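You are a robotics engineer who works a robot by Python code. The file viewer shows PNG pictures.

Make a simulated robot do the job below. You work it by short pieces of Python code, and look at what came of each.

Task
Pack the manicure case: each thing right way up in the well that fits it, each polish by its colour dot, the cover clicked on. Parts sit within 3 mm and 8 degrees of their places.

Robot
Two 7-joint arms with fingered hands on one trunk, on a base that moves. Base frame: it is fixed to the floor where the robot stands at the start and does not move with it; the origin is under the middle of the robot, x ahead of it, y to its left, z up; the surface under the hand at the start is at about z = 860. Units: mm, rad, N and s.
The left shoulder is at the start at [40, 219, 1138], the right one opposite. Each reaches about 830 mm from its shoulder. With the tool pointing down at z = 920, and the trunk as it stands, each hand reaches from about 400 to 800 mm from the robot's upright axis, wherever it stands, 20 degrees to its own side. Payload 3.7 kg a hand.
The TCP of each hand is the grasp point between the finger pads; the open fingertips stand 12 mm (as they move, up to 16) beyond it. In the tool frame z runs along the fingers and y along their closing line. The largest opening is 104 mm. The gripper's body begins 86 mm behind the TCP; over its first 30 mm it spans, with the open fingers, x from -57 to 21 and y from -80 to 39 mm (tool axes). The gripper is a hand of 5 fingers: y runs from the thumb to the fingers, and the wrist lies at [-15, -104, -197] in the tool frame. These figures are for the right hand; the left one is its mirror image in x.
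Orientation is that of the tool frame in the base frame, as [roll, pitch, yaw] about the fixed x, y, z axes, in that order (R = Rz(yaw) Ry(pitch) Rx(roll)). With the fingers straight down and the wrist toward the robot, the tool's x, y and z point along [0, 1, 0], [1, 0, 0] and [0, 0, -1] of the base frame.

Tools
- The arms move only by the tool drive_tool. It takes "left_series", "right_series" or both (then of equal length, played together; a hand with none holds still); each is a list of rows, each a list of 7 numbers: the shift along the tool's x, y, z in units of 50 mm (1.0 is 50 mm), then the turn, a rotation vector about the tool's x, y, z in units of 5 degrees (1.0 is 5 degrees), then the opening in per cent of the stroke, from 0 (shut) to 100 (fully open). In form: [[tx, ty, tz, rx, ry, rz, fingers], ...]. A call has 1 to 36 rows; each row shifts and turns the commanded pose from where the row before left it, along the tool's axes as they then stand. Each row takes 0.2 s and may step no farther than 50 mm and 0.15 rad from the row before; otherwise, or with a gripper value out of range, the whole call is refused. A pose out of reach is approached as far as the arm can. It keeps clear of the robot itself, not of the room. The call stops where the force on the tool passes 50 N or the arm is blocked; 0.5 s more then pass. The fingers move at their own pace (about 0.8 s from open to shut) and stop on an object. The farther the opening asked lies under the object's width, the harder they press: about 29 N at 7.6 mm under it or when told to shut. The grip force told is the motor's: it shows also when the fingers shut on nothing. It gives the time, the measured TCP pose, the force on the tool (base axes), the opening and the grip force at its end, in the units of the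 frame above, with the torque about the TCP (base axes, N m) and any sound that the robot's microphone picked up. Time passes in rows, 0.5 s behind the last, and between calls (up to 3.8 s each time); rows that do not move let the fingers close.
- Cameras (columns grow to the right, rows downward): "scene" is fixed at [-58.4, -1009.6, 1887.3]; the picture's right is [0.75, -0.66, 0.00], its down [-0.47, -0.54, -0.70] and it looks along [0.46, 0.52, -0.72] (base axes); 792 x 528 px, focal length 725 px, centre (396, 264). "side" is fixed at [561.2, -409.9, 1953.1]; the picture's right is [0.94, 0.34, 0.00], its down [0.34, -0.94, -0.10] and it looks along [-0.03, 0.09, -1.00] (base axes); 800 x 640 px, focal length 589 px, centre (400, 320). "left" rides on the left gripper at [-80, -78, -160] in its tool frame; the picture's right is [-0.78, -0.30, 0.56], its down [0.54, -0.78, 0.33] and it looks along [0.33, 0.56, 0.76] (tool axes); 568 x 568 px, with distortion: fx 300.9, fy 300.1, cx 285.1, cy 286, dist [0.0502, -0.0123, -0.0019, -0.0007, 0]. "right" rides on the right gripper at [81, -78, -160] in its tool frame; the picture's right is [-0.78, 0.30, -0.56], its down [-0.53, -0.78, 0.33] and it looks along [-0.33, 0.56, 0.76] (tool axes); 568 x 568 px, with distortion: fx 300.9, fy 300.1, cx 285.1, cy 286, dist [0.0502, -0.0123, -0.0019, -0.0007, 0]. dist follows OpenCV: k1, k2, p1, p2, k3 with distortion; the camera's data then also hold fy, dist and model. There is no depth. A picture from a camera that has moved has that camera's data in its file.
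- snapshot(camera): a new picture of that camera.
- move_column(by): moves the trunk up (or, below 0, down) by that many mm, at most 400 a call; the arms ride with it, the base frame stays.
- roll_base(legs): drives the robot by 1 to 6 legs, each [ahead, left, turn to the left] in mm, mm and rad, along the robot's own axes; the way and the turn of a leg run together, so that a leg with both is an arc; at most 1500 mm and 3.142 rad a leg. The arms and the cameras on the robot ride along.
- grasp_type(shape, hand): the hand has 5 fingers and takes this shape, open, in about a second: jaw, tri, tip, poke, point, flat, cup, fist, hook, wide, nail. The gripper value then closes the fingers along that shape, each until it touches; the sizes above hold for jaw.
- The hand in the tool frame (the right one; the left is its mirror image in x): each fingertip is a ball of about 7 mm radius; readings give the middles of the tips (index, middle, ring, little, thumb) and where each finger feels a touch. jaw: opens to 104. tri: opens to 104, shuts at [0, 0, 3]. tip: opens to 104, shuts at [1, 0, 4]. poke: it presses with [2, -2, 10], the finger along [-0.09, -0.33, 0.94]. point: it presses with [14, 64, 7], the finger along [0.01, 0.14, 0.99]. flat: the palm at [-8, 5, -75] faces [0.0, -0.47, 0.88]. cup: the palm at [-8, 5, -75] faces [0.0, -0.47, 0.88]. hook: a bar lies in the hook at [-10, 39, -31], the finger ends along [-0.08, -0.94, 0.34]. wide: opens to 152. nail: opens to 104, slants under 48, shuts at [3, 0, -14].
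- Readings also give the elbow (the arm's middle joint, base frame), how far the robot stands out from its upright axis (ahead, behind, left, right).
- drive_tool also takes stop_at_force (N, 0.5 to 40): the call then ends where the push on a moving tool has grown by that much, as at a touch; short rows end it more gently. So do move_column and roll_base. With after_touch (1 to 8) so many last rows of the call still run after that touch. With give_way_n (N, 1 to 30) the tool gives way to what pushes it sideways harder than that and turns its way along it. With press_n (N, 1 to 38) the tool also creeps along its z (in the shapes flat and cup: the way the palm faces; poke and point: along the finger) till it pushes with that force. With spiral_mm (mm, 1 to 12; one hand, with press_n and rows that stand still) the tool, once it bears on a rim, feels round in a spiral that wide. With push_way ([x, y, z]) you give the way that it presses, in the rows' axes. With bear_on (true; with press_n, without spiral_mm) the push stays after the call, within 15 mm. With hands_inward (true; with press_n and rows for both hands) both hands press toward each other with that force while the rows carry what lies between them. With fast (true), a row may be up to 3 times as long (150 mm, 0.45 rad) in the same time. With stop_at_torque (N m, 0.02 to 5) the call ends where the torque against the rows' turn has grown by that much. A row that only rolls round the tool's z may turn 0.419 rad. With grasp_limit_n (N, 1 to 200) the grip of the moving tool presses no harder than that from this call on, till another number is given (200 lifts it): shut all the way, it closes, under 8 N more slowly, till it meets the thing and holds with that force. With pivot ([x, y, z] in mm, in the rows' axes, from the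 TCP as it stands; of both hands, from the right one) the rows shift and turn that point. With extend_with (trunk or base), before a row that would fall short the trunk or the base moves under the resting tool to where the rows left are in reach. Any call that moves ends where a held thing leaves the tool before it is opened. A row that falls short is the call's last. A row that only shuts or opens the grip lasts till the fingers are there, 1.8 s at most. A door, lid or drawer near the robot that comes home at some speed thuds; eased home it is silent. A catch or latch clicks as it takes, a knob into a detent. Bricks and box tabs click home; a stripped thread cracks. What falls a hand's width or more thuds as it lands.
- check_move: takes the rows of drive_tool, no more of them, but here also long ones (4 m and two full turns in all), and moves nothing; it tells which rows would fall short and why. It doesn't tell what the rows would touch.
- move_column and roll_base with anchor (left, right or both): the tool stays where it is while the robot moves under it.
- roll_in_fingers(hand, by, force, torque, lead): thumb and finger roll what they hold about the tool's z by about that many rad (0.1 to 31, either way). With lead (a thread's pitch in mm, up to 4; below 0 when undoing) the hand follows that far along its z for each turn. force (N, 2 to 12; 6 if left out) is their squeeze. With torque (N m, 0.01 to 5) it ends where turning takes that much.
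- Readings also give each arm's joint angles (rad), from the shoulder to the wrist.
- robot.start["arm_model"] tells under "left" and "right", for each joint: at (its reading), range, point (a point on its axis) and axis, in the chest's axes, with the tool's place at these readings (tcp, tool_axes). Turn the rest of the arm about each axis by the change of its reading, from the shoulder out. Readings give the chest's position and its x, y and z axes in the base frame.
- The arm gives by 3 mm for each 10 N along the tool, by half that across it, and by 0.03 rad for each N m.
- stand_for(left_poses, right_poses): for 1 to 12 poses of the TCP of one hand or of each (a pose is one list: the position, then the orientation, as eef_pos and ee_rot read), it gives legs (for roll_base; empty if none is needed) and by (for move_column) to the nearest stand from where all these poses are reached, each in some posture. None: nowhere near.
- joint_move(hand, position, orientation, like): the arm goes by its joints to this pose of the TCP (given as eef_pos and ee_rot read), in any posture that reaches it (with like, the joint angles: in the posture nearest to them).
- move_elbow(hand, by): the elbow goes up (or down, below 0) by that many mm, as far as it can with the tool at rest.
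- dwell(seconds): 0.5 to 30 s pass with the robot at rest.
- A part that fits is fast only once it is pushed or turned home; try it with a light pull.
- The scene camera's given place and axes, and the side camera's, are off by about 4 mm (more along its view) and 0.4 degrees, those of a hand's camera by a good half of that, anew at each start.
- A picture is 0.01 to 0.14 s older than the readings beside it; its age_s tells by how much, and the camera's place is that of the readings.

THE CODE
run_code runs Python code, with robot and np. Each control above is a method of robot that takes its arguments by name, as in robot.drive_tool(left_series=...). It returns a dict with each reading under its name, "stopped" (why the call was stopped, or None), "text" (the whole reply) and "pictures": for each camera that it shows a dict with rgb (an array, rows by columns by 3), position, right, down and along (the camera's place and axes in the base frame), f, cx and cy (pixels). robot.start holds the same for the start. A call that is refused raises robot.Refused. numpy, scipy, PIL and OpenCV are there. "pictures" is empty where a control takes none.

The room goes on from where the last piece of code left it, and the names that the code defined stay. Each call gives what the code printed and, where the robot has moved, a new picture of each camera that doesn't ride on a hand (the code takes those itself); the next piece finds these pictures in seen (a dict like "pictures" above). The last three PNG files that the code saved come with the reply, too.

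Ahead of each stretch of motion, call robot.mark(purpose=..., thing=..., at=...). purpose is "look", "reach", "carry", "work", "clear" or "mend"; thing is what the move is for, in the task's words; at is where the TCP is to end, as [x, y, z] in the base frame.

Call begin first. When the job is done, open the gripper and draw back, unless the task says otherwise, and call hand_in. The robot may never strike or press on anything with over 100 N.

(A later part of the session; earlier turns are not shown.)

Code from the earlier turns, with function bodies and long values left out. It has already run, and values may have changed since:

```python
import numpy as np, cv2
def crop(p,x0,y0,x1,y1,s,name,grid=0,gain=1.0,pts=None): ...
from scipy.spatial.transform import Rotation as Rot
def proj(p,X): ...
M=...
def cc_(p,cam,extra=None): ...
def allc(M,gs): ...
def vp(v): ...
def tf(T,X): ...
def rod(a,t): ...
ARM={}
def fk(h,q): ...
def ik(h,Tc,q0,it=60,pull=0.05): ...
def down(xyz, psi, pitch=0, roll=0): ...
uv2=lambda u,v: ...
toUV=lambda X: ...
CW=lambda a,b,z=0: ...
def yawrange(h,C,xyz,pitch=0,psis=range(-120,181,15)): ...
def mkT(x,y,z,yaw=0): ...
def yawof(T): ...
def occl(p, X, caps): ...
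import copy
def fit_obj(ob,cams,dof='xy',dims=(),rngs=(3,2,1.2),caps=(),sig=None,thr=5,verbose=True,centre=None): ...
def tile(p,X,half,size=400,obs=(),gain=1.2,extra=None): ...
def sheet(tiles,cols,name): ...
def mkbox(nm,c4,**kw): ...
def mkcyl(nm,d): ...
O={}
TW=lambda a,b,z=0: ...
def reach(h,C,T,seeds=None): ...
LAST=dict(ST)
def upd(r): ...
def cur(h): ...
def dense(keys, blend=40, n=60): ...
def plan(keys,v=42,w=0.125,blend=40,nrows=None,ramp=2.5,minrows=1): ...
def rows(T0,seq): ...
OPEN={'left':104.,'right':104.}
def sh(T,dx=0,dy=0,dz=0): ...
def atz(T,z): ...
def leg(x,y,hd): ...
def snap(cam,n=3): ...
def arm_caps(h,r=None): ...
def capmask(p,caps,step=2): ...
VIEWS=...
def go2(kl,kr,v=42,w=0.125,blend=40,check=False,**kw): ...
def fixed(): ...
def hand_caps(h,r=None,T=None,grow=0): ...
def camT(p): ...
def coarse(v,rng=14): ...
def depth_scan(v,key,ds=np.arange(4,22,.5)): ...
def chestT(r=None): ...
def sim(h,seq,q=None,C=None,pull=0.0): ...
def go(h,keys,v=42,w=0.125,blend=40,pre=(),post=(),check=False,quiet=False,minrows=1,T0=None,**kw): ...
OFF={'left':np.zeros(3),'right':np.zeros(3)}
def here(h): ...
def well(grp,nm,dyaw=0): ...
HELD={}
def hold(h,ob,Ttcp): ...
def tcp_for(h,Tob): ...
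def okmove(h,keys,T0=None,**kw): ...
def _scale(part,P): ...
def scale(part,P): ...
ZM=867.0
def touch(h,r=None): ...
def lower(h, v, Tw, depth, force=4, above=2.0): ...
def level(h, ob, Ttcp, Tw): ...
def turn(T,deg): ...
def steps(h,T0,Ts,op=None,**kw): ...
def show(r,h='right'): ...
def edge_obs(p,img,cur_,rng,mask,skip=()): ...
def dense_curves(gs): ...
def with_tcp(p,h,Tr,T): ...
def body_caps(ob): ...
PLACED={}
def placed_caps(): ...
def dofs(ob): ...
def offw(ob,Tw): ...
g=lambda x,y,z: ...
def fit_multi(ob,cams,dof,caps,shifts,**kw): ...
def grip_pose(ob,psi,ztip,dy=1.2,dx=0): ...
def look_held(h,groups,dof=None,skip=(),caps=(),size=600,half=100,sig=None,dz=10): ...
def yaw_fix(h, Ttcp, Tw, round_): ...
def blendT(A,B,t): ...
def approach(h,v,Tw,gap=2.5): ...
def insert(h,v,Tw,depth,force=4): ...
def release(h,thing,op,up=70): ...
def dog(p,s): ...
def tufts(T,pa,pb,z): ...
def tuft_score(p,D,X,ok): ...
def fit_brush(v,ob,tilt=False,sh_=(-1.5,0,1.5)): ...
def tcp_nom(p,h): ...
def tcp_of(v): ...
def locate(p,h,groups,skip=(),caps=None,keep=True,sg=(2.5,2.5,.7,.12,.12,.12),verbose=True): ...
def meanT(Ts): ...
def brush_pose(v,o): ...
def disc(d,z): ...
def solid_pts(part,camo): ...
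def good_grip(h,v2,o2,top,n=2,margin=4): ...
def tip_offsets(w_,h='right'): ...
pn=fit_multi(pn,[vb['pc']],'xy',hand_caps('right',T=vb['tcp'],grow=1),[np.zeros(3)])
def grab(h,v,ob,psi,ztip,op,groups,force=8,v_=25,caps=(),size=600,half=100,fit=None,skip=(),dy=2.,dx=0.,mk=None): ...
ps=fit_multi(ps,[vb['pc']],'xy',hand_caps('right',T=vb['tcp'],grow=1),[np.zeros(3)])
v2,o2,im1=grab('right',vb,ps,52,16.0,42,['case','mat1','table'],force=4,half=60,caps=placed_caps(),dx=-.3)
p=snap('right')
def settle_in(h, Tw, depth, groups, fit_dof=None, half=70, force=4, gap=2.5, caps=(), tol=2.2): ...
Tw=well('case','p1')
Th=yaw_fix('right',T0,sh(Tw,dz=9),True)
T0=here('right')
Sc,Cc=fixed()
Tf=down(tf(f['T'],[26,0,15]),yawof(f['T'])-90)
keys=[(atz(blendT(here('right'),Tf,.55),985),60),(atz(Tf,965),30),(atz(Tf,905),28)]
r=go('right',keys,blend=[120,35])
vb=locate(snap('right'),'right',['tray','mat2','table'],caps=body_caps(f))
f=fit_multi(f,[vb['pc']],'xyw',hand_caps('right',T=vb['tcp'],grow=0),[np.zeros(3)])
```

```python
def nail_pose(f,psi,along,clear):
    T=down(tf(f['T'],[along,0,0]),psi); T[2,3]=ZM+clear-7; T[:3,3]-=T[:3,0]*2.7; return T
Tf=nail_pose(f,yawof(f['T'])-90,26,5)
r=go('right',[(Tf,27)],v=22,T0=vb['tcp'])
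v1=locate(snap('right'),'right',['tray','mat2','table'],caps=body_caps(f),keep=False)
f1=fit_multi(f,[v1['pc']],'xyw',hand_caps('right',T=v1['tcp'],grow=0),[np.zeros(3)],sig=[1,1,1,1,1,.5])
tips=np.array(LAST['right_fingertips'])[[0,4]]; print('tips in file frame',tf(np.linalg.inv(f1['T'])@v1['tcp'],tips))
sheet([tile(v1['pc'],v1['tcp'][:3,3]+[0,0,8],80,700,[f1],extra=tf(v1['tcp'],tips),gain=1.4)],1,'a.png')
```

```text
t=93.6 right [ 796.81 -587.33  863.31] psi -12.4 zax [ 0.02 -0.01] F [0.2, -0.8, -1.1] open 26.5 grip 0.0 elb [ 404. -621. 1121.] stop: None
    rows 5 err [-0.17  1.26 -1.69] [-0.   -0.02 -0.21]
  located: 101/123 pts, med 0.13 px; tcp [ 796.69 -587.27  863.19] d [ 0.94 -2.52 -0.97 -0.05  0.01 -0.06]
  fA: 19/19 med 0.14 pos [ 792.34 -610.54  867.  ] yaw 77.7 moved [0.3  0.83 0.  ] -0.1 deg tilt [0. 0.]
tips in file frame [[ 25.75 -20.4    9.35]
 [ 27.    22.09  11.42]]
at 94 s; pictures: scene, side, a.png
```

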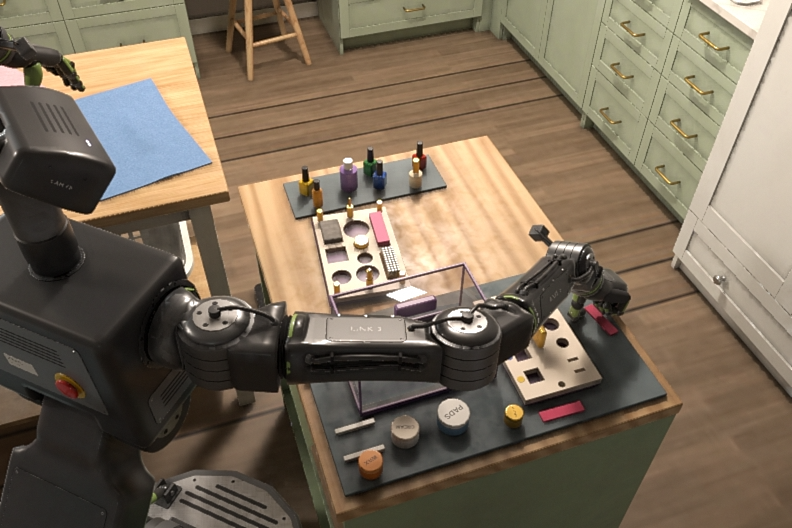

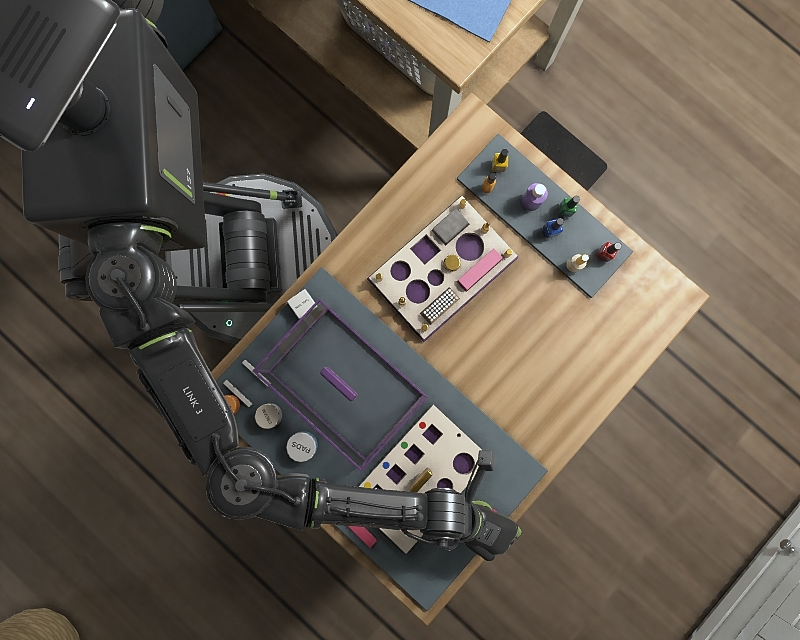

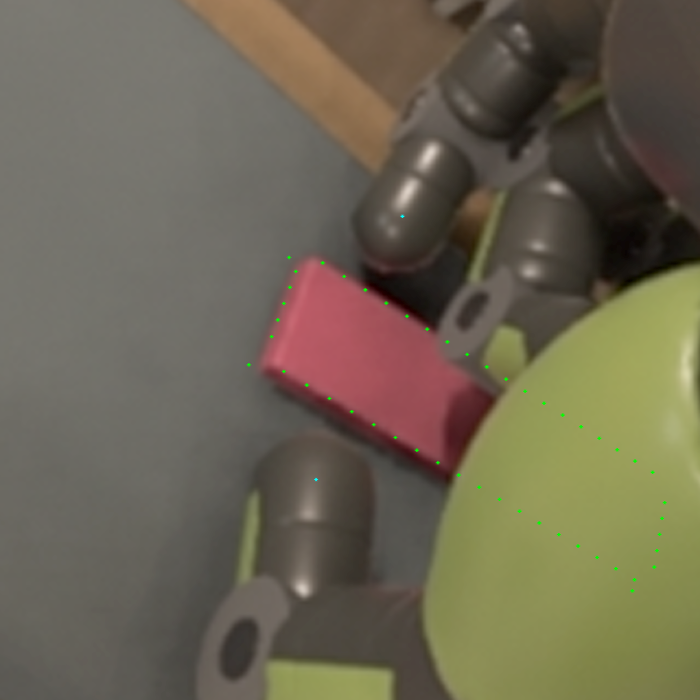

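```python
def still(h,ops,**kw):
    r=upd(robot.drive_tool(**{h+'_series':[[0,0,0,0,0,0,o/104*100] for o in ops]},**kw)); OPEN[h]=ops[-1]; show(r,h); return r
r=still('right',[27,27,27],press_n=3); print(np.array(r['right_fingertips'])[[0,4]].tolist())
if r['right_wrist_force'][2]>1.5 or r.get('right_mean force',[0,0,0])[2]>1.5:
    r=still('right',[0],press_n=3,grasp_limit_n=5); print(np.array(r['right_fingertips'])[[0,4]].tolist())
    pa=snap('right')
    T0=here('right'); robot.mark(purpose='carry',thing='nail file',at=list(well('tray','s1')[:3,3]+[0,0,55]))
    r=steps('right',T0,[sh(T0,dz=z) for z in (8,16,24)]); print(np.array(r['right_fingertips'])[[0,4]].tolist())
    pb=snap('right'); C_=cc_(snap('scene',4),'scene')
    sheet([crop(pa,200,260,350,410,4,None,0,1.35),crop(pb,200,260,350,410,4,None,0,1.35),tile(C_,f['T'][:3,3]+[0,0,20],35,600)],3,'a.png')
```

```text
t=94.5 right [ 795.99 -586.17  861.09] psi -12.3 zax [0.11 0.09] F [1.5, -1.3, 2.5] open 26.9 grip 0.1 elb [ 406. -620. 1122.] stop: None
    ['right_mean force: [0.15, -0.06, 0.81]', 'right_touch: [[6.1, 16.6, -5.8], -, -, -, -]']
[[2.3, 21.1, -14.0], [3.3, -21.4, -15.2]]
t=95.2 right [ 795.69 -586.37  860.59] psi -12.4 zax [ 0.02 -0.01] F [1.3, 0.2, 2.4] open 16.7 grip 0.9 elb [ 406. -620. 1122.] stop: None
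    ['right_touch: [[6.1, 8.6, -8.6], -, -, -, [3.9, -10.2, -11.8]]']
[[3.1, 13.7, -13.9], [2.8, -17.1, -15.0]]
t=96.3 right [ 796.19 -587.37  883.69] psi -12.4 zax [ 0.02 -0.01] F [0.1, -0.7, 0.2] open 12.3 grip 4.8 elb [ 400. -623. 1125.] stop: None
    ['right_touch: [[-0.5, 8.8, -7.8], -, -, -, [0.3, -10.0, -7.5]]']
[[3.2, 12.8, -13.2], [3.0, -16.6, -15.4]]
at 96 s; pictures: scene, side, a.png
```

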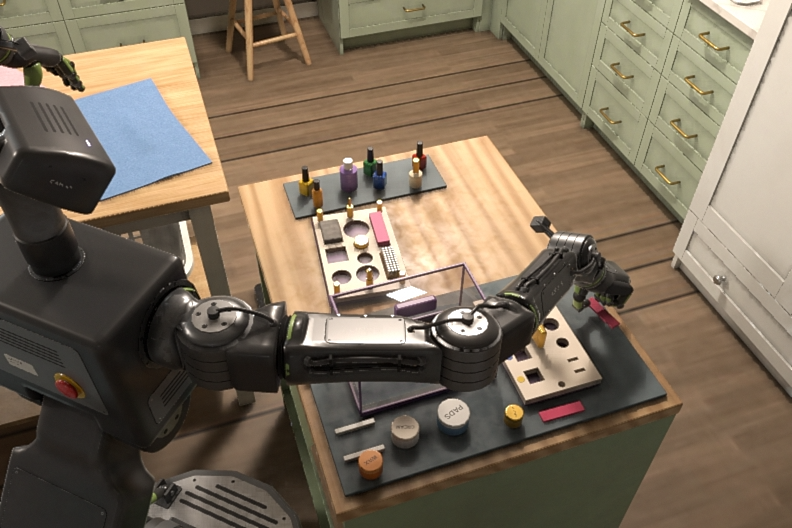

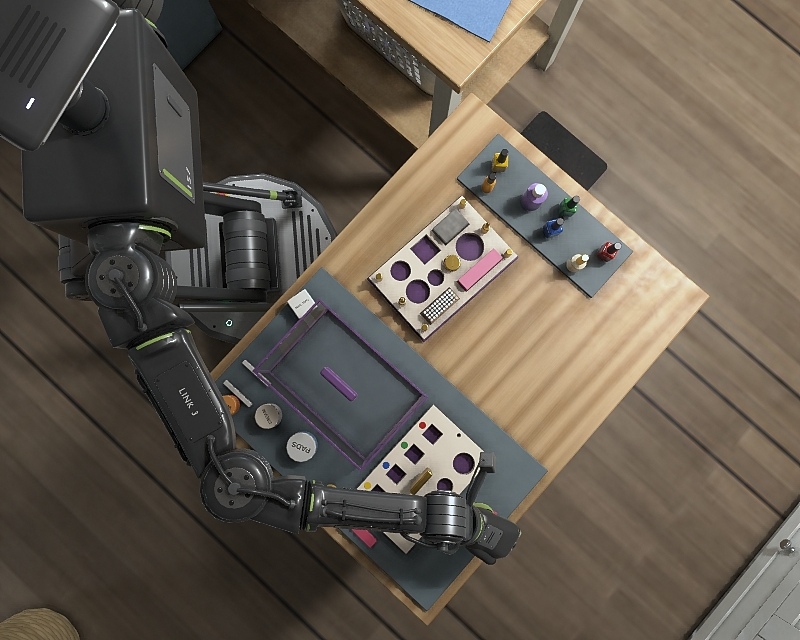

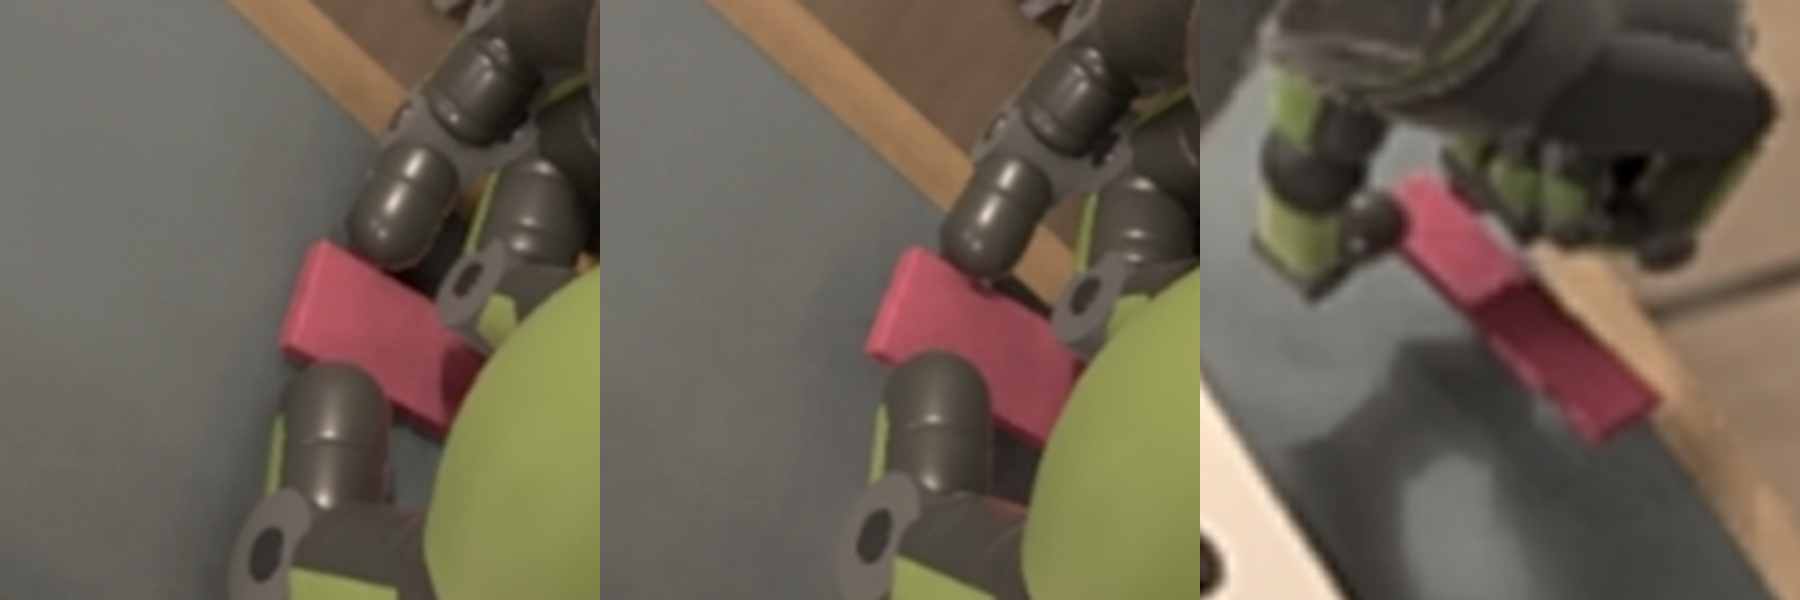

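```python
FP=[dict(k='box',d=[73.8,17.2],z=[0,4.],r=[.6],m=4)]
def _solid_fix(part,camo):
    P,Tn,lab=_sp3(part,camo)
    if part['k']=='box' and part['z'][1]-part['z'][0]<8: k=lab!=2; return P[k],Tn[k],lab[k]
    return P,Tn,lab
_sp3=solid_pts; solid_pts=_solid_fix
for w_ in (vb,v1): print(fit_obj(dict(f1,parts=copy.deepcopy(FP)),[w_['pc'],Sc,Cc],'xyzw',[(0,'z',1),(0,'d',1)],caps=[],verbose=True)['parts'][0]['z'])
v3=locate(pb,'right',['tray','mat2','table'],caps=body_caps(f),keep=False)
fh=dict(f1,parts=copy.deepcopy(FP)); fh['T']=sh(f1['T'],dz=22.5); fh['T'][:3,3]+=fh['T'][:3,1]*.5-fh['T'][:3,0]*1.5
def pink_filter(ob,cams):
    # keep only edge points with pink on one side
    return ob
fh=fit_obj(fh,[v3['pc'],C_],'xyzrpw',caps=hand_caps('right',T=v3['tcp'],grow=0),sig=[3,3,2,4,4,4],centre=tf(fh['T'],[26,0,2]),rngs=(4,3,2,1.2))
hold('right',fh,v3['tcp']); print(HELD['right']['G'])
sheet([tile(v3['pc'],v3['tcp'][:3,3]+[0,0,8],50,600,[fh],gain=1.35),tile(C_,fh['T'][:3,3],28,600,[fh])],2,'a.png')
```

```text
fA pos [ 792.33 -611.85  871.3 ] yaw 77.8 tilt [0. 0.] d [-0.01 -1.31  4.3   0.15] dims [ 0.52 17.97] sd [0.12 0.15 0.33 0.16] [(0, 42, 0.17), (1, 69, 0.15), (2, 69, 0.11)]
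[0, np.float64(0.5249889372798198)]
fA pos [ 792.85 -610.97  871.04] yaw 77.5 tilt [0. 0.] d [ 0.51 -0.43  4.04 -0.15] dims [ 0.36 18.12] sd [0.15 0.2  0.35 0.19] [(0, 36, 0.12), (1, 61, 0.12), (2, 69, 0.14)]
[0, np.float64(0.3588688001740194)]
  located: 115/152 pts, med 0.14 px; tcp [ 795.89 -587.23  883.58] d [ 1.83 -2.68  0.82  0.02 -0.01 -0.12]
fA pos [ 789.49 -611.67  889.49] yaw 77.6 tilt [-3.58  2.86] d [-2.13  0.31 -0.93 -2.87 -3.59 -0.03] dims [] sd [0.29 0.31 0.48 0.98 1.67 0.71] [(0, 10, 0.22), (1, 50, 0.2)]
  in hand [-25.25  -1.01  -5.9 ]
[[  1.    -0.     0.03 -25.25]
 [  0.    -1.    -0.07  -1.01]
 [  0.03   0.07  -1.    -5.9 ]
 [  0.     0.     0.     1.  ]]
at 96 s; pictures: a.png
```

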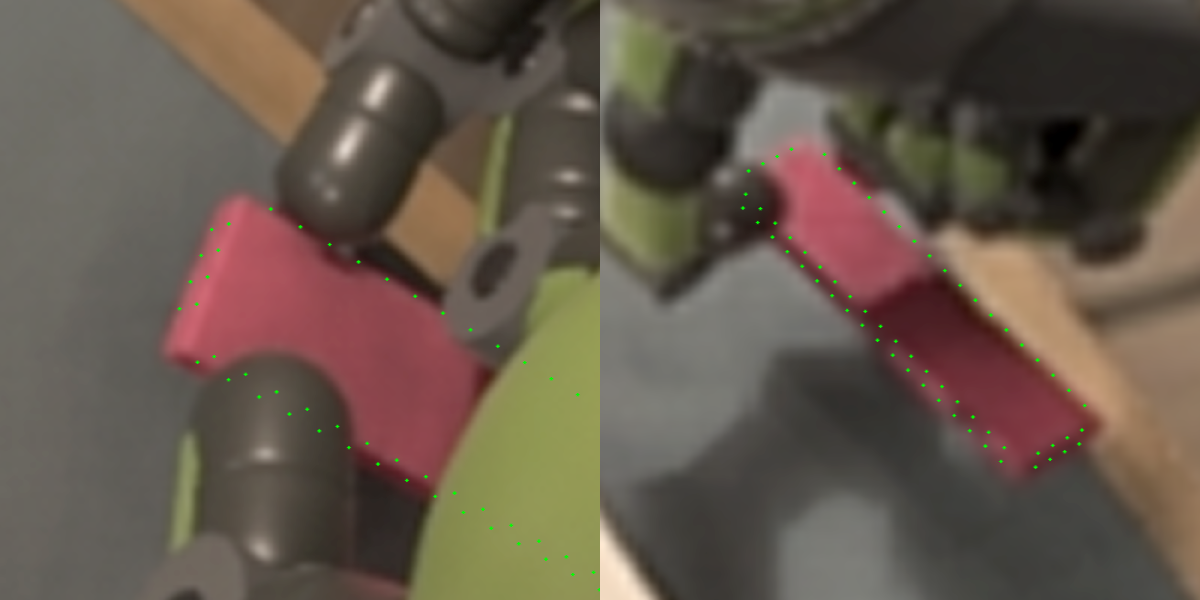

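```python
def pink(p):
    a=p['rgb'].astype(np.float32); g=np.clip((a[...,0]+a[...,2]-2*a[...,1])*1.6,0,255); q={k:v_ for k,v_ in p.items() if k!='_f'}; q['rgb']=np.repeat(g[...,None],3,2).astype(np.uint8); return q
FP=[dict(k='box',d=[73.8,17.2],z=[0,3.8],r=[.4],m=3,inner=0)]
x=fit_obj(dict(f1,parts=copy.deepcopy(FP)),[pink(vb['pc']),pink(vp(VIEWS[10]) if 0 else Sc),pink(Cc)],'xyzw',[(0,'z',1),(0,'d',1),(0,'d',0)],thr=15)
for w_ in VIEWS:
    if 'pc' in w_ and abs(w_['r']['clock']-47.1)<.2: x=fit_obj(x,[pink(w_['pc']),pink(Sc),pink(Cc)],'xyzw',[(0,'z',1),(0,'d',1),(0,'d',0)],thr=15,caps=[c for c in hand_caps('right',w_['r'],T=w_['tcp'])][:4])
fh=dict(fh,parts=copy.deepcopy(FP))
fh=fit_obj(fh,[pink(v3['pc']),pink(C_)],'xyzrpw',caps=hand_caps('right',T=v3['tcp'],grow=-1),sig=[3,3,2,4,4,4],centre=tf(fh['T'],[26,0,2]),rngs=(4,3,2,1.2),thr=15)
hold('right',fh,v3['tcp']); print(HELD['right']['G'])
sheet([tile(v3['pc'],v3['tcp'][:3,3]+[0,0,8],50,600,[fh],gain=1.35),tile(C_,fh['T'][:3,3],28,600,[fh]),tile(pink(C_),fh['T'][:3,3],28,600,[fh])],3,'a.png')
```

```text
fA pos [ 791.97 -612.25  870.24] yaw 77.6 tilt [0. 0.] d [-0.37 -1.71  3.24 -0.04] dims [ 2.   17.98 75.13] sd [0.15 0.18 0.5  0.19] [(0, 25, 0.08), (1, 46, 0.08), (2, 46, 0.05)]
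fA pos [ 791.96 -612.55  870.23] yaw 77.6 tilt [0. 0.] d [-0.02 -0.3  -0.01 -0.07] dims [ 2.11 17.76 74.64] sd [0.12 0.17 0.48 0.18] [(0, 36, 0.06), (1, 37, 0.09), (2, 46, 0.05)]
fA pos [ 789.23 -611.43  889.58] yaw 77.7 tilt [-3.27  1.93] d [-0.31  0.23  0.47  0.93  0.33  0.15] dims [] sd [0.29 0.29 0.46 1.06 2.16 0.74] [(0, 12, 0.21), (1, 40, 0.2)]
  in hand [-25.07  -1.31  -5.99]
[[  1.    -0.     0.02 -25.07]
 [ -0.    -1.    -0.06  -1.31]
 [  0.02   0.06  -1.    -5.99]
 [  0.     0.     0.     1.  ]]
at 96 s; pictures: a.png
```

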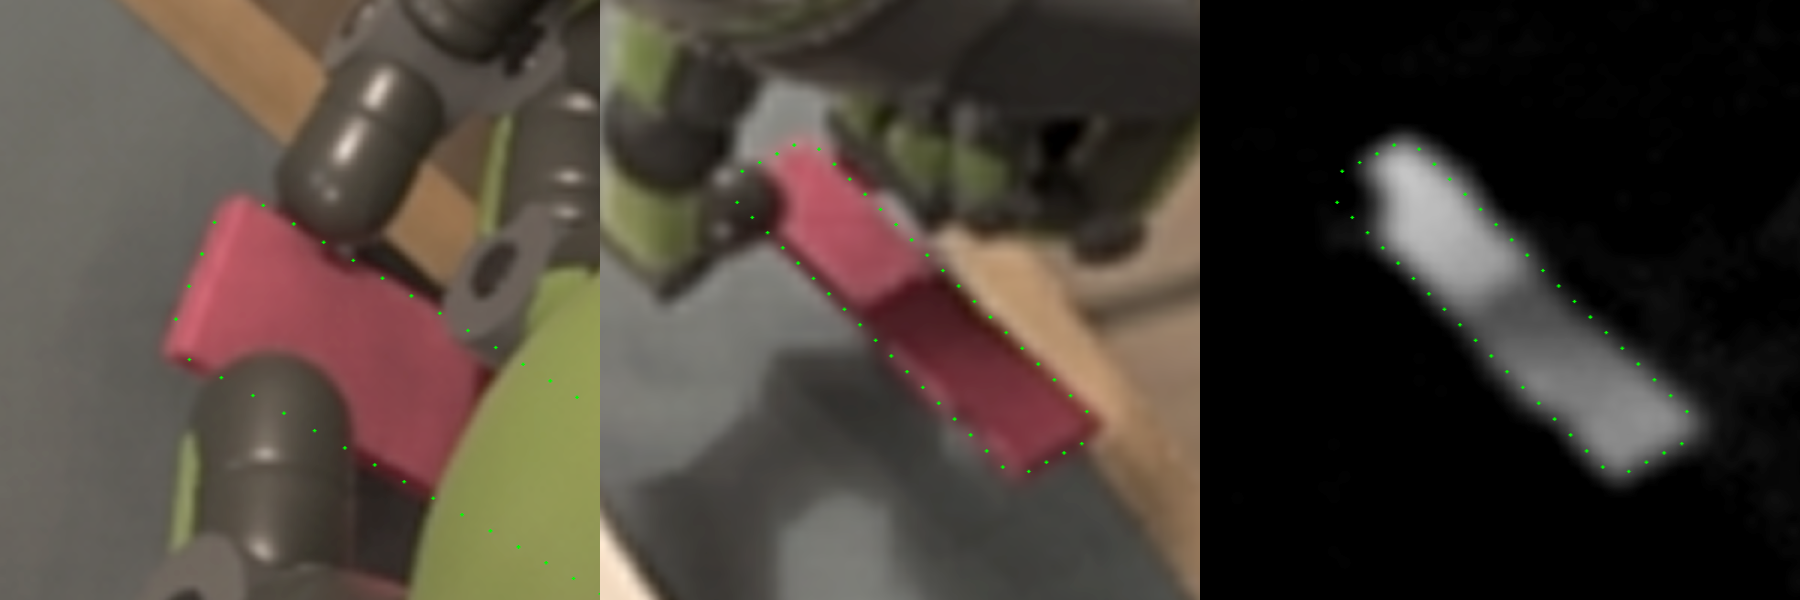

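```python
def file_target(slot,dz):
    W=well('tray',slot); a=W[:3,0]; b=W[:3,1]; T=np.eye(4); T[:3,0]=[0,0,1]; T[:3,1]=b; T[:3,2]=np.cross(T[:3,0],T[:3,1])
    T[:3,3]=W[:3,3]+[0,0,dz]-T[:3,:3]@[-36.9,0,1.9]; return T
def obstacle_pts():
    P=[]; cv=mkT(*COV)
    for x in np.linspace(-122,122,14):
        for y in np.linspace(-82,82,10): P.append(tf(cv,[x,y,0]))
    P+=[tf(cv,[x,0,20]) for x in np.linspace(-33,33,6)]
    return np.array(P)
COV=np.array([473.2,-454.5,995,-22.15])
def segdist(P,A,B):
    d=B-A; t=np.clip((P-A)@d/(d@d),0,1); return np.linalg.norm(P-A-t[:,None]*d,axis=1).min()
def clear(h,seq,P=None):
    o=sim(h,seq); P=obstacle_pts() if P is None else P; m=np.array([1 if h=='right' else -1,1,1]); out=[]
    for (T,op),(q,e,E,W,S) in zip(seq,o):
        hc=min(segdist(P,A,B)-rr for A,B,rr in hand_caps(h,T=T)+[(tf(T,np.array([88,-84,-170])*m),W,22)])
        out.append((hc,segdist(P,W,E)-52,segdist(P,E,S)-58,min(min(A[2],B[2])-rr for A,B,rr in hand_caps(h,T=T)[2:8]+hand_caps(h,T=T)[11:]),W[2]-50))
    out=np.array(out); print('  clearance hand/forearm/upper arm',out[:,:3].min(0),'lowest hand body, wrist',out[:,3:].min(0)); return out
Th=tcp_for('right',file_target('s1',13)); T0=v3['tcp']; print(Th)
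keys=[(atz(blendT(T0,Th,.12),935),0),(atz(blendT(T0,Th,.6),985),0),(sh(Th,dz=18),0),(Th,0)]
seq=go('right',keys,T0=T0,check=2,blend=[25,50,12],v=30,w=.11); clear('right',seq); print(sim('right',seq)[-1][0],sim('right',seq)[-1][3])
```

```text
[[  -0.      0.94    0.33  675.27]
 [  -0.02   -0.33    0.94 -635.59]
 [   1.     -0.      0.02  960.42]
 [   0.      0.      0.      1.  ]]
18 rows; elbow z [1127 1131 1135 1134 1134 1133 1133 1134 1134 1134 1129 1105 1078 1053 1029 1007  996  989] err 11.4 margin [0.23 0.46 0.02 0.97 0.02 1.11 2.43] end elbow [ 241.06 -683.93  989.88]
every row is in reach
right fingertips at the last pose, as now bent (base frame): [[683.0, -652.0, 963.0], [653.0, -686.0, 950.0], [648.0, -691.0, 934.0], [646.0, -696.0, 923.0], [655.0, -644.0, 963.0]]
  clearance hand/forearm/upper arm [106.34  59.6   89.53] lowest hand body, wrist [901.09 893.77]
[ 2.74  2.1  -2.55  1.06  2.78 -0.9  -0.17] [ 511.58 -788.07  943.77]
at 96 s; pictures: scene, side
```

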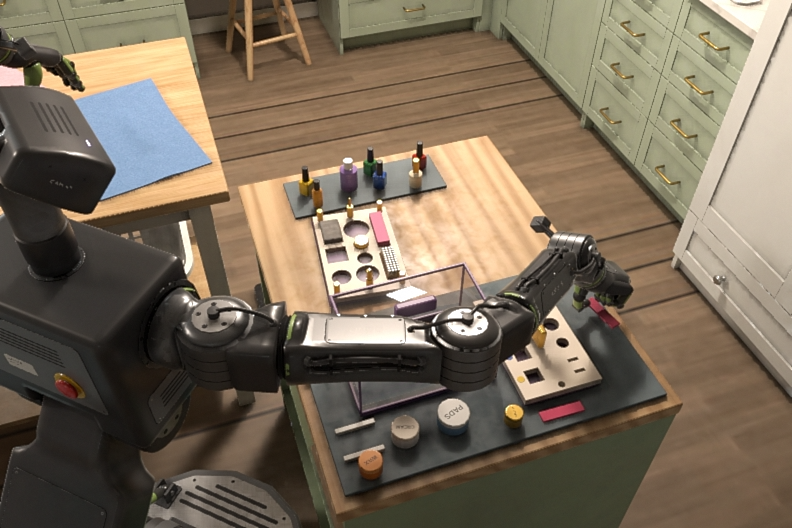

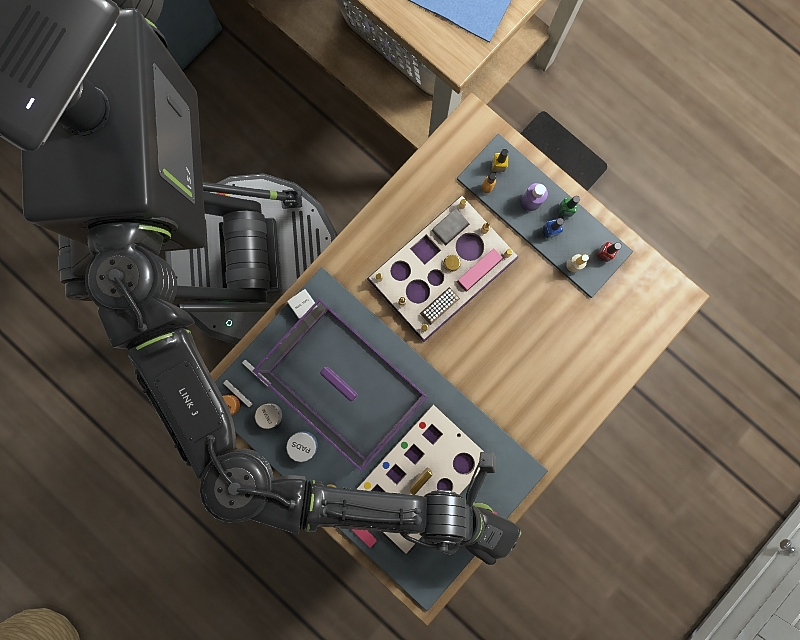

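```python
def selfmotion(h,T,q,n=14,st=.22):
    C=chestT(); Tc=np.linalg.inv(C)@T; m=ARM[h]; lo,hi=m['lo'].copy(),m['hi'].copy(); m['lo']=lo-3; m['hi']=hi+3; out=[]
    q,e,Ps=ik(h,Tc,q,60,0)
    for sg in (1,-1):
        qq=q.copy(); prev=None; L=[]
        for i in range(n):
            Tt,Ps,As=fk(h,qq); J=np.vstack([np.cross(As,Tt[:3,3]-Ps).T/200,As.T]); nv=np.linalg.svd(J)[2][-1]
            nv=nv*(np.sign(nv[0])*sg if prev is None else np.sign(nv@prev)); prev=nv
            qq,e,Ps=ik(h,Tc,qq+st*nv*2,30,0); L.append((qq.copy(),tf(C,Ps[3]),np.minimum(qq-lo,hi-qq).min()))
        out.append(L)
    m['lo'],m['hi']=lo,hi
    for a in out[1][::-1]+out[0]: print(a[0],np.round(a[1]),'%.2f'%a[2])
o=sim('right',seq)
for a in o[::2]: print(a[0],np.round(a[2]))
print(); selfmotion('right',Th,o[-1][0],10)
```

```text
[ 1.52  1.23 -1.69  1.    1.33 -0.84  0.57] [ 400. -624. 1128.]
[ 1.57  1.35 -1.63  1.09  1.46 -0.86  0.52] [ 373. -651. 1135.]
[ 1.54  1.46 -1.59  1.13  1.7  -0.78  0.43] [ 347. -672. 1134.]
[ 1.5   1.55 -1.58  1.15  2.02 -0.7   0.29] [ 320. -689. 1134.]
[ 1.46  1.63 -1.62  1.16  2.44 -0.64  0.06] [ 299. -700. 1135.]
[ 1.6   1.68 -1.85  1.15  2.84 -0.65 -0.2 ] [ 282. -707. 1130.]
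[ 2.34  1.83 -2.43  1.14  2.84 -0.73 -0.18] [ 260. -710. 1078.]
[ 2.57  1.98 -2.52  1.11  2.84 -0.82 -0.18] [ 245. -701. 1030.]
[ 2.7   2.09 -2.55  1.07  2.82 -0.89 -0.18] [ 240. -688.  996.]

[ 0.09  1.61 -1.02  1.06  4.24 -1.13 -0.84] [ 308. -695. 1132.] -1.37
[ 0.41  1.6  -1.32  1.06  4.21 -1.12 -0.84] [ 305. -697. 1130.] -1.35
[ 0.73  1.6  -1.62  1.06  4.19 -1.11 -0.83] [ 303. -698. 1128.] -1.33
[ 1.05  1.6  -1.92  1.06  4.17 -1.1  -0.82] [ 301. -699. 1126.] -1.31
[ 1.37  1.61 -2.22  1.06  4.14 -1.09 -0.82] [ 298. -700. 1124.] -1.28
[ 1.7   1.63 -2.5   1.06  4.1  -1.07 -0.8 ] [ 294. -702. 1119.] -1.23
[ 2.01  1.67 -2.73  1.06  3.99 -1.03 -0.76] [ 286. -705. 1110.] -1.13
[ 2.25  1.76 -2.8   1.06  3.78 -0.96 -0.68] [ 270. -708. 1089.] -0.92
[ 2.44  1.88 -2.75  1.06  3.46 -0.9  -0.52] [ 254. -707. 1056.] -0.60
[ 2.6   1.99 -2.66  1.06  3.12 -0.87 -0.34] [ 244. -698. 1023.] -0.26
[ 2.89  2.21 -2.43  1.06  2.45 -0.98 -0.01] [ 246. -663.  958.] 0.08
[ 3.05  2.32 -2.29  1.06  2.13 -1.1   0.11] [ 261. -635.  931.] -0.08
[ 3.23  2.41 -2.13  1.06  1.82 -1.25  0.18] [ 285. -603.  912.] -0.26
[ 3.42  2.49 -1.95  1.06  1.53 -1.43  0.2 ] [ 317. -570.  906.] -0.45
[ 3.61  2.53 -1.77  1.06  1.23 -1.6   0.17] [ 352. -542.  915.] -0.64
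[ 3.81  2.55 -1.58  1.06  0.94 -1.76  0.09] [ 386. -521.  937.] -0.84
[ 4.    2.54 -1.41  1.06  0.63 -1.88 -0.04] [ 415. -511.  969.] -1.03
[ 4.17  2.5  -1.24  1.06  0.32 -1.95 -0.19] [ 436. -511. 1005.] -1.21
[ 4.35  2.44 -1.08  1.06 -0.01 -1.98 -0.36] [ 448. -519. 1044.] -1.38
[ 4.51  2.36 -0.93  1.06 -0.33 -1.95 -0.53] [ 451. -536. 1081.] -1.54
at 96 s; pictures: none, as the robot has not moved
```

```python
def ik_near(h,T,q0,pull=0.):
    q,e,Ps=ik(h,np.linalg.inv(chestT())@T,q0,80,pull); return q,e
def jkeys(h,qa,qb,Ta,Tb,n,op,bump=0):
    # poses along a straight line in joint space, made to start and end at Ta and Tb
    C=chestT(); F=lambda q:C@fk(h,q)[0]; Da=Ta@np.linalg.inv(F(qa)); Db=Tb@np.linalg.inv(F(qb)); ks=[]
    for t in np.linspace(0,1,n+1)[1:]:
        Tq=F(qa*(1-t)+qb*t); T=blendT(Da@Tq,Db@Tq,t); T[2,3]+=bump*np.sin(np.pi*t); ks.append((T,op))
    return ks
qn=np.array(LAST['right_joint angles']); Ta=atz(T0,935); Tb_=sh(Th,dz=22)
qa,e=ik_near('right',Ta,qn); qb,e2=ik_near('right',Tb_,[1.1,1.6,-1.7,1.06,1.05,1.1,2.3]); print(qa,qb,e,e2)
ks=jkeys('right',qa,qb,Ta,Tb_,8,0)
for T,_ in ks: print(np.round(T[:3,3]),'file end',np.round(tf(T,[-62,0,-7])),'x',T[:3,0],'z',T[:3,2])
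```

```text
[ 1.63  1.23 -1.67  1.01  1.3  -0.96  0.54] [ 1.    1.66 -1.79  1.11  0.96  1.05  2.35] 2.753402813985506e-05 8.630364300293944e-05
[ 818. -606.  922.] file end [ 797. -664.  918.] x [0.32 0.93 0.16] z [ 0.19  0.11 -0.98]
[ 830. -621.  917.] file end [ 806. -677.  902.] x [0.35 0.87 0.35] z [ 0.36  0.22 -0.91]
[ 832. -632.  919.] file end [ 810. -684.  892.] x [0.3  0.79 0.53] z [ 0.5   0.34 -0.79]
[ 823. -638.  926.] file end [ 805. -684.  888.] x [0.22 0.69 0.7 ] z [ 0.59  0.47 -0.65]
[ 801. -640.  937.] file end [ 790. -678.  889.] x [0.11 0.55 0.83] z [ 0.62  0.62 -0.49]
[ 768. -639.  951.] file end [ 763. -668.  896.] x [0.02 0.38 0.93] z [ 0.57  0.75 -0.32]
[ 726. -637.  966.] file end [ 724. -654.  906.] x [-0.03  0.18  0.98] z [ 0.47  0.87 -0.15]
[ 675. -636.  982.] file end [ 673. -641.  920.] x [-0.   -0.02  1.  ] z [0.33 0.94 0.02]
at 96 s; pictures: none, as the robot has not moved
```

```python
ks=jkeys('right',qa,qb,Ta,Tb_,8,0,bump=45)
keys=[(Ta,0)]+ks+[(Th,0)]
seq=go('right',keys,T0=T0,check=1,blend=25,v=30,w=.11); clear('right',seq)
for dq in (0,.25,-.25):
    q0=qn+dq*np.array([.5,.15,-1,0,.55,.2,.25]); q0,e=ik_near('right',T0,q0); o=sim('right',seq,q0); print(np.round(o[0][2]),o[-1][0],np.round(o[-1][2]),'max step',np.abs(np.diff([a[0] for a in o],axis=0)).max(0))
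print(min(tf(T,[-62,0,-7])[2] for T,_ in seq[3:-2]))
```

```text
22 rows; elbow z [1128 1133 1139 1137 1135 1132 1130 1128 1127 1126 1126 1122 1103 1078 1058 1043 1030 1020 1013 1005  997  995] err 12.0 margin [0.67 1.05 0.87 0.96 0.02 1.07 1.93] end elbow [ 241.04 -686.74  995.2 ]
  clearance hand/forearm/upper arm [105.29  59.93  88.85] lowest hand body, wrist [901.09 891.58]
[ 403. -621. 1128.] [-0.43  1.06  0.57  1.06  2.84 -0.89 -0.2 ] [ 241. -687.  995.] max step [1.12 0.09 1.18 0.04 0.89 0.12 0.82]
[ 405. -618. 1143.] [-0.43  1.06  0.57  1.06  2.84 -0.89 -0.2 ] [ 241. -687.  995.] max step [1.05 0.12 1.08 0.04 0.93 0.11 0.89]
[ 402. -621. 1113.] [-0.43  1.06  0.57  1.06  2.84 -0.89 -0.2 ] [ 241. -687.  995.] max step [0.98 0.09 1.04 0.04 0.82 0.12 0.73]
917.8910074937793
at 96 s; pictures: none, as the robot has not moved
```

```python
def jmove(h,T,like,off=None):
    off=OFF[h] if off is None else off
    r=upd(robot.joint_move(hand=h,position=[float(a) for a in T[:3,3]-off],orientation=[float(a) for a in Rot.from_matrix(T[:3,:3]).as_euler('xyz')],like=[float(a) for a in like])); show(r,h); print('   q',r[h+'_joint angles']); return r
Ta=atz(T0,968); Tb_=sh(Th,dz=14)
qa,e=ik_near('right',Ta,qn); qb,e2=ik_near('right',Tb_,[1.3,1.62,-1.9,1.08,1.0,1.05,2.35]); print(qa,qb)
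ks=jkeys('right',qa,qb,Ta,Tb_,10,0); print([int(tf(T,[-62,0,-7])[2]) for T,_ in ks],[int(min(min(A[2],B[2])-rr for A,B,rr in hand_caps('right',T=T))) for T,_ in ks])
r=go('right',[(Ta,0)],T0=T0,v=30)
if not r['stopped']:
    r=jmove('right',Tb_,qb,np.array([1.,-2.5,0]))
    p=snap('right'); S_=cc_(snap('side',5),'side'); C_=cc_(snap('scene',5),'scene')
    fo=dict(fh,T=here('right')@HELD['right']['G']); X=np.concatenate([c[0] for c in allc(M,['tray']).values()])
    sheet([p['rgb'],tile(S_,fo['T'][:3,3],35,568,[fo],extra=X),tile(C_,fo['T'][:3,3],45,568,[fo],extra=X)],3,'a.png')
```

```text
[ 1.69  1.22 -1.65  1.    1.29 -1.04  0.51] [ 1.21  1.64 -2.    1.09  0.96  1.05  2.35]
[955, 939, 926, 916, 910, 905, 903, 903, 906, 912] [961, 952, 947, 942, 936, 930, 926, 923, 920, 915]
t=98.1 right [ 796.39 -587.43  967.48] psi -12.4 zax [ 0.02 -0.01] F [0.2, 0.1, -0.3] open 12.3 grip 5.2 elb [ 400. -626. 1146.] stop: None
    ['right_touch: [[-0.7, 7.9, -7.6], -, -, -, [0.2, -10.6, -8.7]]']
    rows 6 err [ 0.5  -0.2  -0.52] [ 0.01 -0.11 -0.02]
Traceback (most recent call last):
  File "code67", line 10, in <module>
    r=jmove('right',Tb_,qb,np.array([1.,-2.5,0]))
  File "code67", line 4, in jmove
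    r=upd(robot.joint_move(hand=h,position=[float(a) for a in T[:3,3]-off],orientation=[float(a) for a in Rot.from_matrix(T[:3,:3]).as_euler('xyz')],like=[float(a) for a in like])); show(r,h); print('   q',r[h+'_joint angles']); return r
          ~~~~~~~~~~~~~~~~^^^^^^^^^^^^^^^^^^^^^^^^^^^^^^^^^^^^^^^^^^^^^^^^^^^^^^^^^^^^^^^^^^^^^^^^^^^^^^^^^^^^^^^^^^^^^^^^^^^^^^^^^^^^^^^^^^^^^^^^^^^^^^^^^^^^^^^^^^^^^^^^^^^^^^^^^
Refused: it found no way there; nothing moved
at 98 s; pictures: scene, side
```

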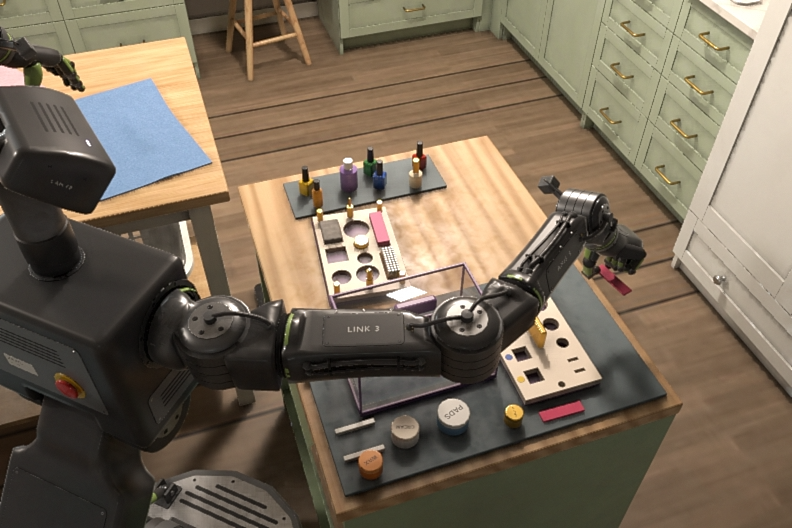

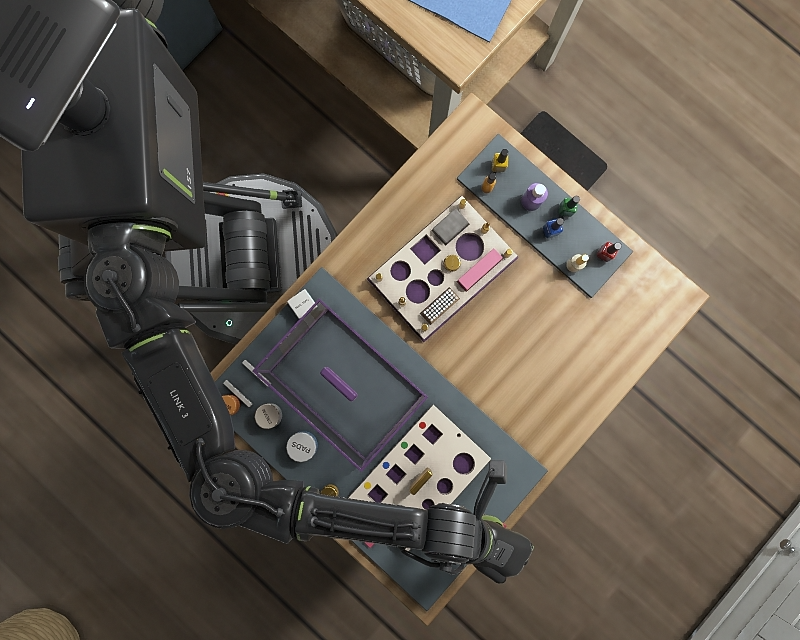

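```python
done=False
for dz in (35,60,90):
    Tb_=sh(Th,dz=dz); qb,e2=ik_near('right',Tb_,[1.3,1.62,-1.9,1.08,1.0,1.05,2.35])
    try: r=jmove('right',Tb_,qb,np.array([1.,-2.5,0])); done=True; print(dz); break
    except robot.Refused as e: print(dz,e)
if done:
    p=snap('right'); S_=cc_(snap('side',5),'side'); C_=cc_(snap('scene',5),'scene')
    fo=dict(fh,T=here('right')@HELD['right']['G']); X=np.concatenate([c[0] for c in allc(M,['tray']).values()])
    sheet([p['rgb'],tile(S_,fo['T'][:3,3],35,568,[fo],extra=X),tile(C_,fo['T'][:3,3],45,568,[fo],extra=X)],3,'a.png')
```

```text
35 it found no way there; nothing moved
60 it found no way there; nothing moved
90 it found no way there; nothing moved
at 98 s; pictures: scene, side
```

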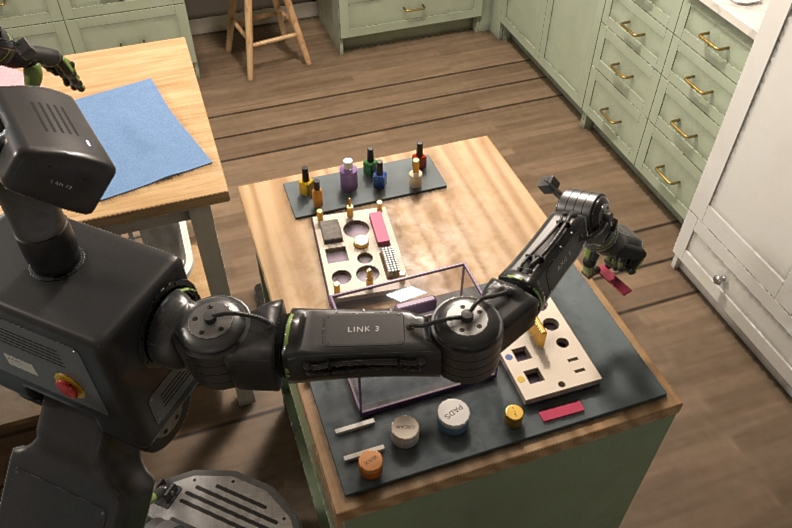

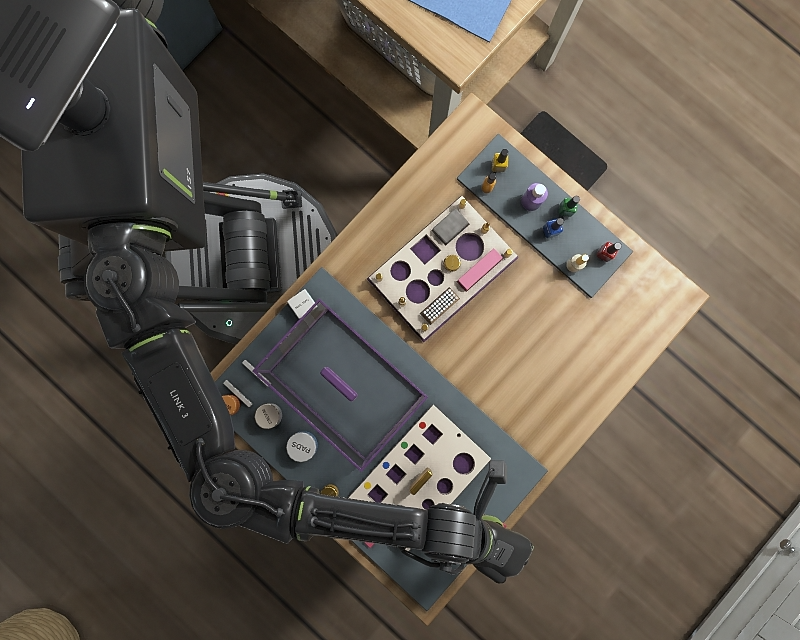

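```python
def track(h,q,Tc,lam=2e-3,sub=4):
    m=ARM[h]; T0_=fk(h,q)[0]
    for t in np.linspace(0,1,sub+1)[1:]:
        Tt=blendT(T0_,Tc,t)
        for i in range(4):
            T,Ps,As=fk(h,q); e=np.r_[(Tt[:3,3]-T[:3,3])/200,Rot.from_matrix(Tt[:3,:3]@T[:3,:3].T).as_rotvec()]
            J=np.vstack([np.cross(As,T[:3,3]-Ps).T/200,As.T]); q=np.clip(q+J.T@np.linalg.solve(J@J.T+lam*np.eye(6),e),m['lo'],m['hi'])
    return q
def steer(h,q,goals,n=200):
    # small steps toward joint goals, each as the least-norm arm would follow it
    C=chestT(); out=[]
    for g,test in goals:
        for i in range(n):
            d=g(q)-q
            if test(q) or np.abs(d).max()<.02: break
            d*=min(1,.06/np.abs(d).max()); Tn=fk(h,q+d)[0]; q=track(h,q,Tn,1e-4,1); out.append((C@Tn,q.copy()))
    return out
qn=np.array(LAST['right_joint angles']); T0=here('right'); Tb_=sh(Th,dz=16); print(qn)
def g1(q):
    g=q.copy(); g[5]=.6; g[6]=q[6]+.75*(.6-q[5]); g[4]=1.15; g[1]=q[1]+.1*(.6-q[5]); g[3]=q[3]+.15*(.6-q[5]); return g
path=steer('right',qn,[(g1,lambda q:q[5]>.3)])
for T,q in path[::4]+path[-1:]: print(np.round(T[:3,3]),q)
C=chestT(); D=T0@np.linalg.inv(C@fk('right',qn)[0])
keys=[(D@T,0) for T,q in path[3::4]]+[(D@path[-1][0],0)]; Tm=keys[-1][0]
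keys+=[(Tb_,0),(Th,0)]
seq=go('right',keys,T0=T0,check=1,blend=30,v=34,w=.115); clear('right',seq)
Ci=np.linalg.inv(C); Di=np.linalg.inv(D)
for dq in (0,.06,-.06,.15,-.15):
  for lam in (1e-4,1e-2):
    q,e=ik_near('right',Di@T0,qn+dq*np.array([.5,.15,-1,0,.55,.2,.25]))
    for T,_ in seq: q=track('right',q,Ci@Di@T,lam)
    print(dq,lam,q)
print([int(tf(T,[-62,0,-7])[2]) for T,_ in seq])
```

```text
[ 1.68  1.23 -1.61  1.02  1.27 -1.06  0.51]
[ 805. -581.  977.] [ 1.67  1.24 -1.6   1.03  1.26 -1.    0.56]
[ 841. -561. 1011.] [ 1.64  1.26 -1.56  1.06  1.24 -0.77  0.73]
[ 865. -538. 1056.] [ 1.61  1.28 -1.52  1.1   1.21 -0.54  0.91]
[ 875. -515. 1109.] [ 1.58  1.31 -1.47  1.14  1.19 -0.31  1.08]
[ 868. -495. 1166.] [ 1.53  1.33 -1.41  1.17  1.2  -0.08  1.22]
[ 846. -481. 1222.] [ 1.57  1.35 -1.45  1.21  1.25  0.17  1.33]
[ 820. -472. 1259.] [ 1.58  1.37 -1.47  1.23  1.21  0.35  1.46]
29 rows; elbow z [1147 1146 1145 1144 1143 1142 1141 1140 1138 1137 1136 1135 1141 1141 1142 1142 1141 1138 1135 1133 1132 1132 1132 1133 1133 1133 1130 1126 1124] err 0.1 margin [1.3  0.87 0.46 0.97 1.55 0.91 0.65] end elbow [ 299.47 -699.37 1124.59]
  clearance hand/forearm/upper arm [94.64 79.16 99.22] lowest hand body, wrist [901.09 891.64]
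0 0.0001 [ 1.2   1.62 -2.04  1.08  1.    1.08  2.32]
0 0.01 [ 1.14  1.62 -1.99  1.08  1.01  1.09  2.32]
0.06 0.0001 [ 1.14  1.62 -1.98  1.08  1.01  1.09  2.32]
0.06 0.01 [ 1.14  1.62 -1.99  1.08  1.01  1.09  2.32]
-0.06 0.0001 [ 1.27  1.62 -2.1   1.08  0.99  1.08  2.32]
-0.06 0.01 [ 1.14  1.62 -1.99  1.08  1.01  1.09  2.32]
0.15 0.0001 [ 1.05  1.62 -1.91  1.08  1.01  1.09  2.32]
0.15 0.01 [ 1.13  1.62 -1.98  1.08  1.01  1.09  2.32]
-0.15 0.0001 [ 1.34  1.63 -2.17  1.08  0.98  1.07  2.33]
-0.15 0.01 [ 1.12  1.62 -1.97  1.08  1.01  1.09  2.32]
[975, 980, 987, 995, 1005, 1017, 1029, 1044, 1059, 1076, 1093, 1112, 1132, 1152, 1173, 1192, 1198, 1170, 1141, 1113, 1085, 1057, 1030, 1003, 975, 949, 923, 905, 898]
at 98 s; pictures: none, as the robot has not moved
```

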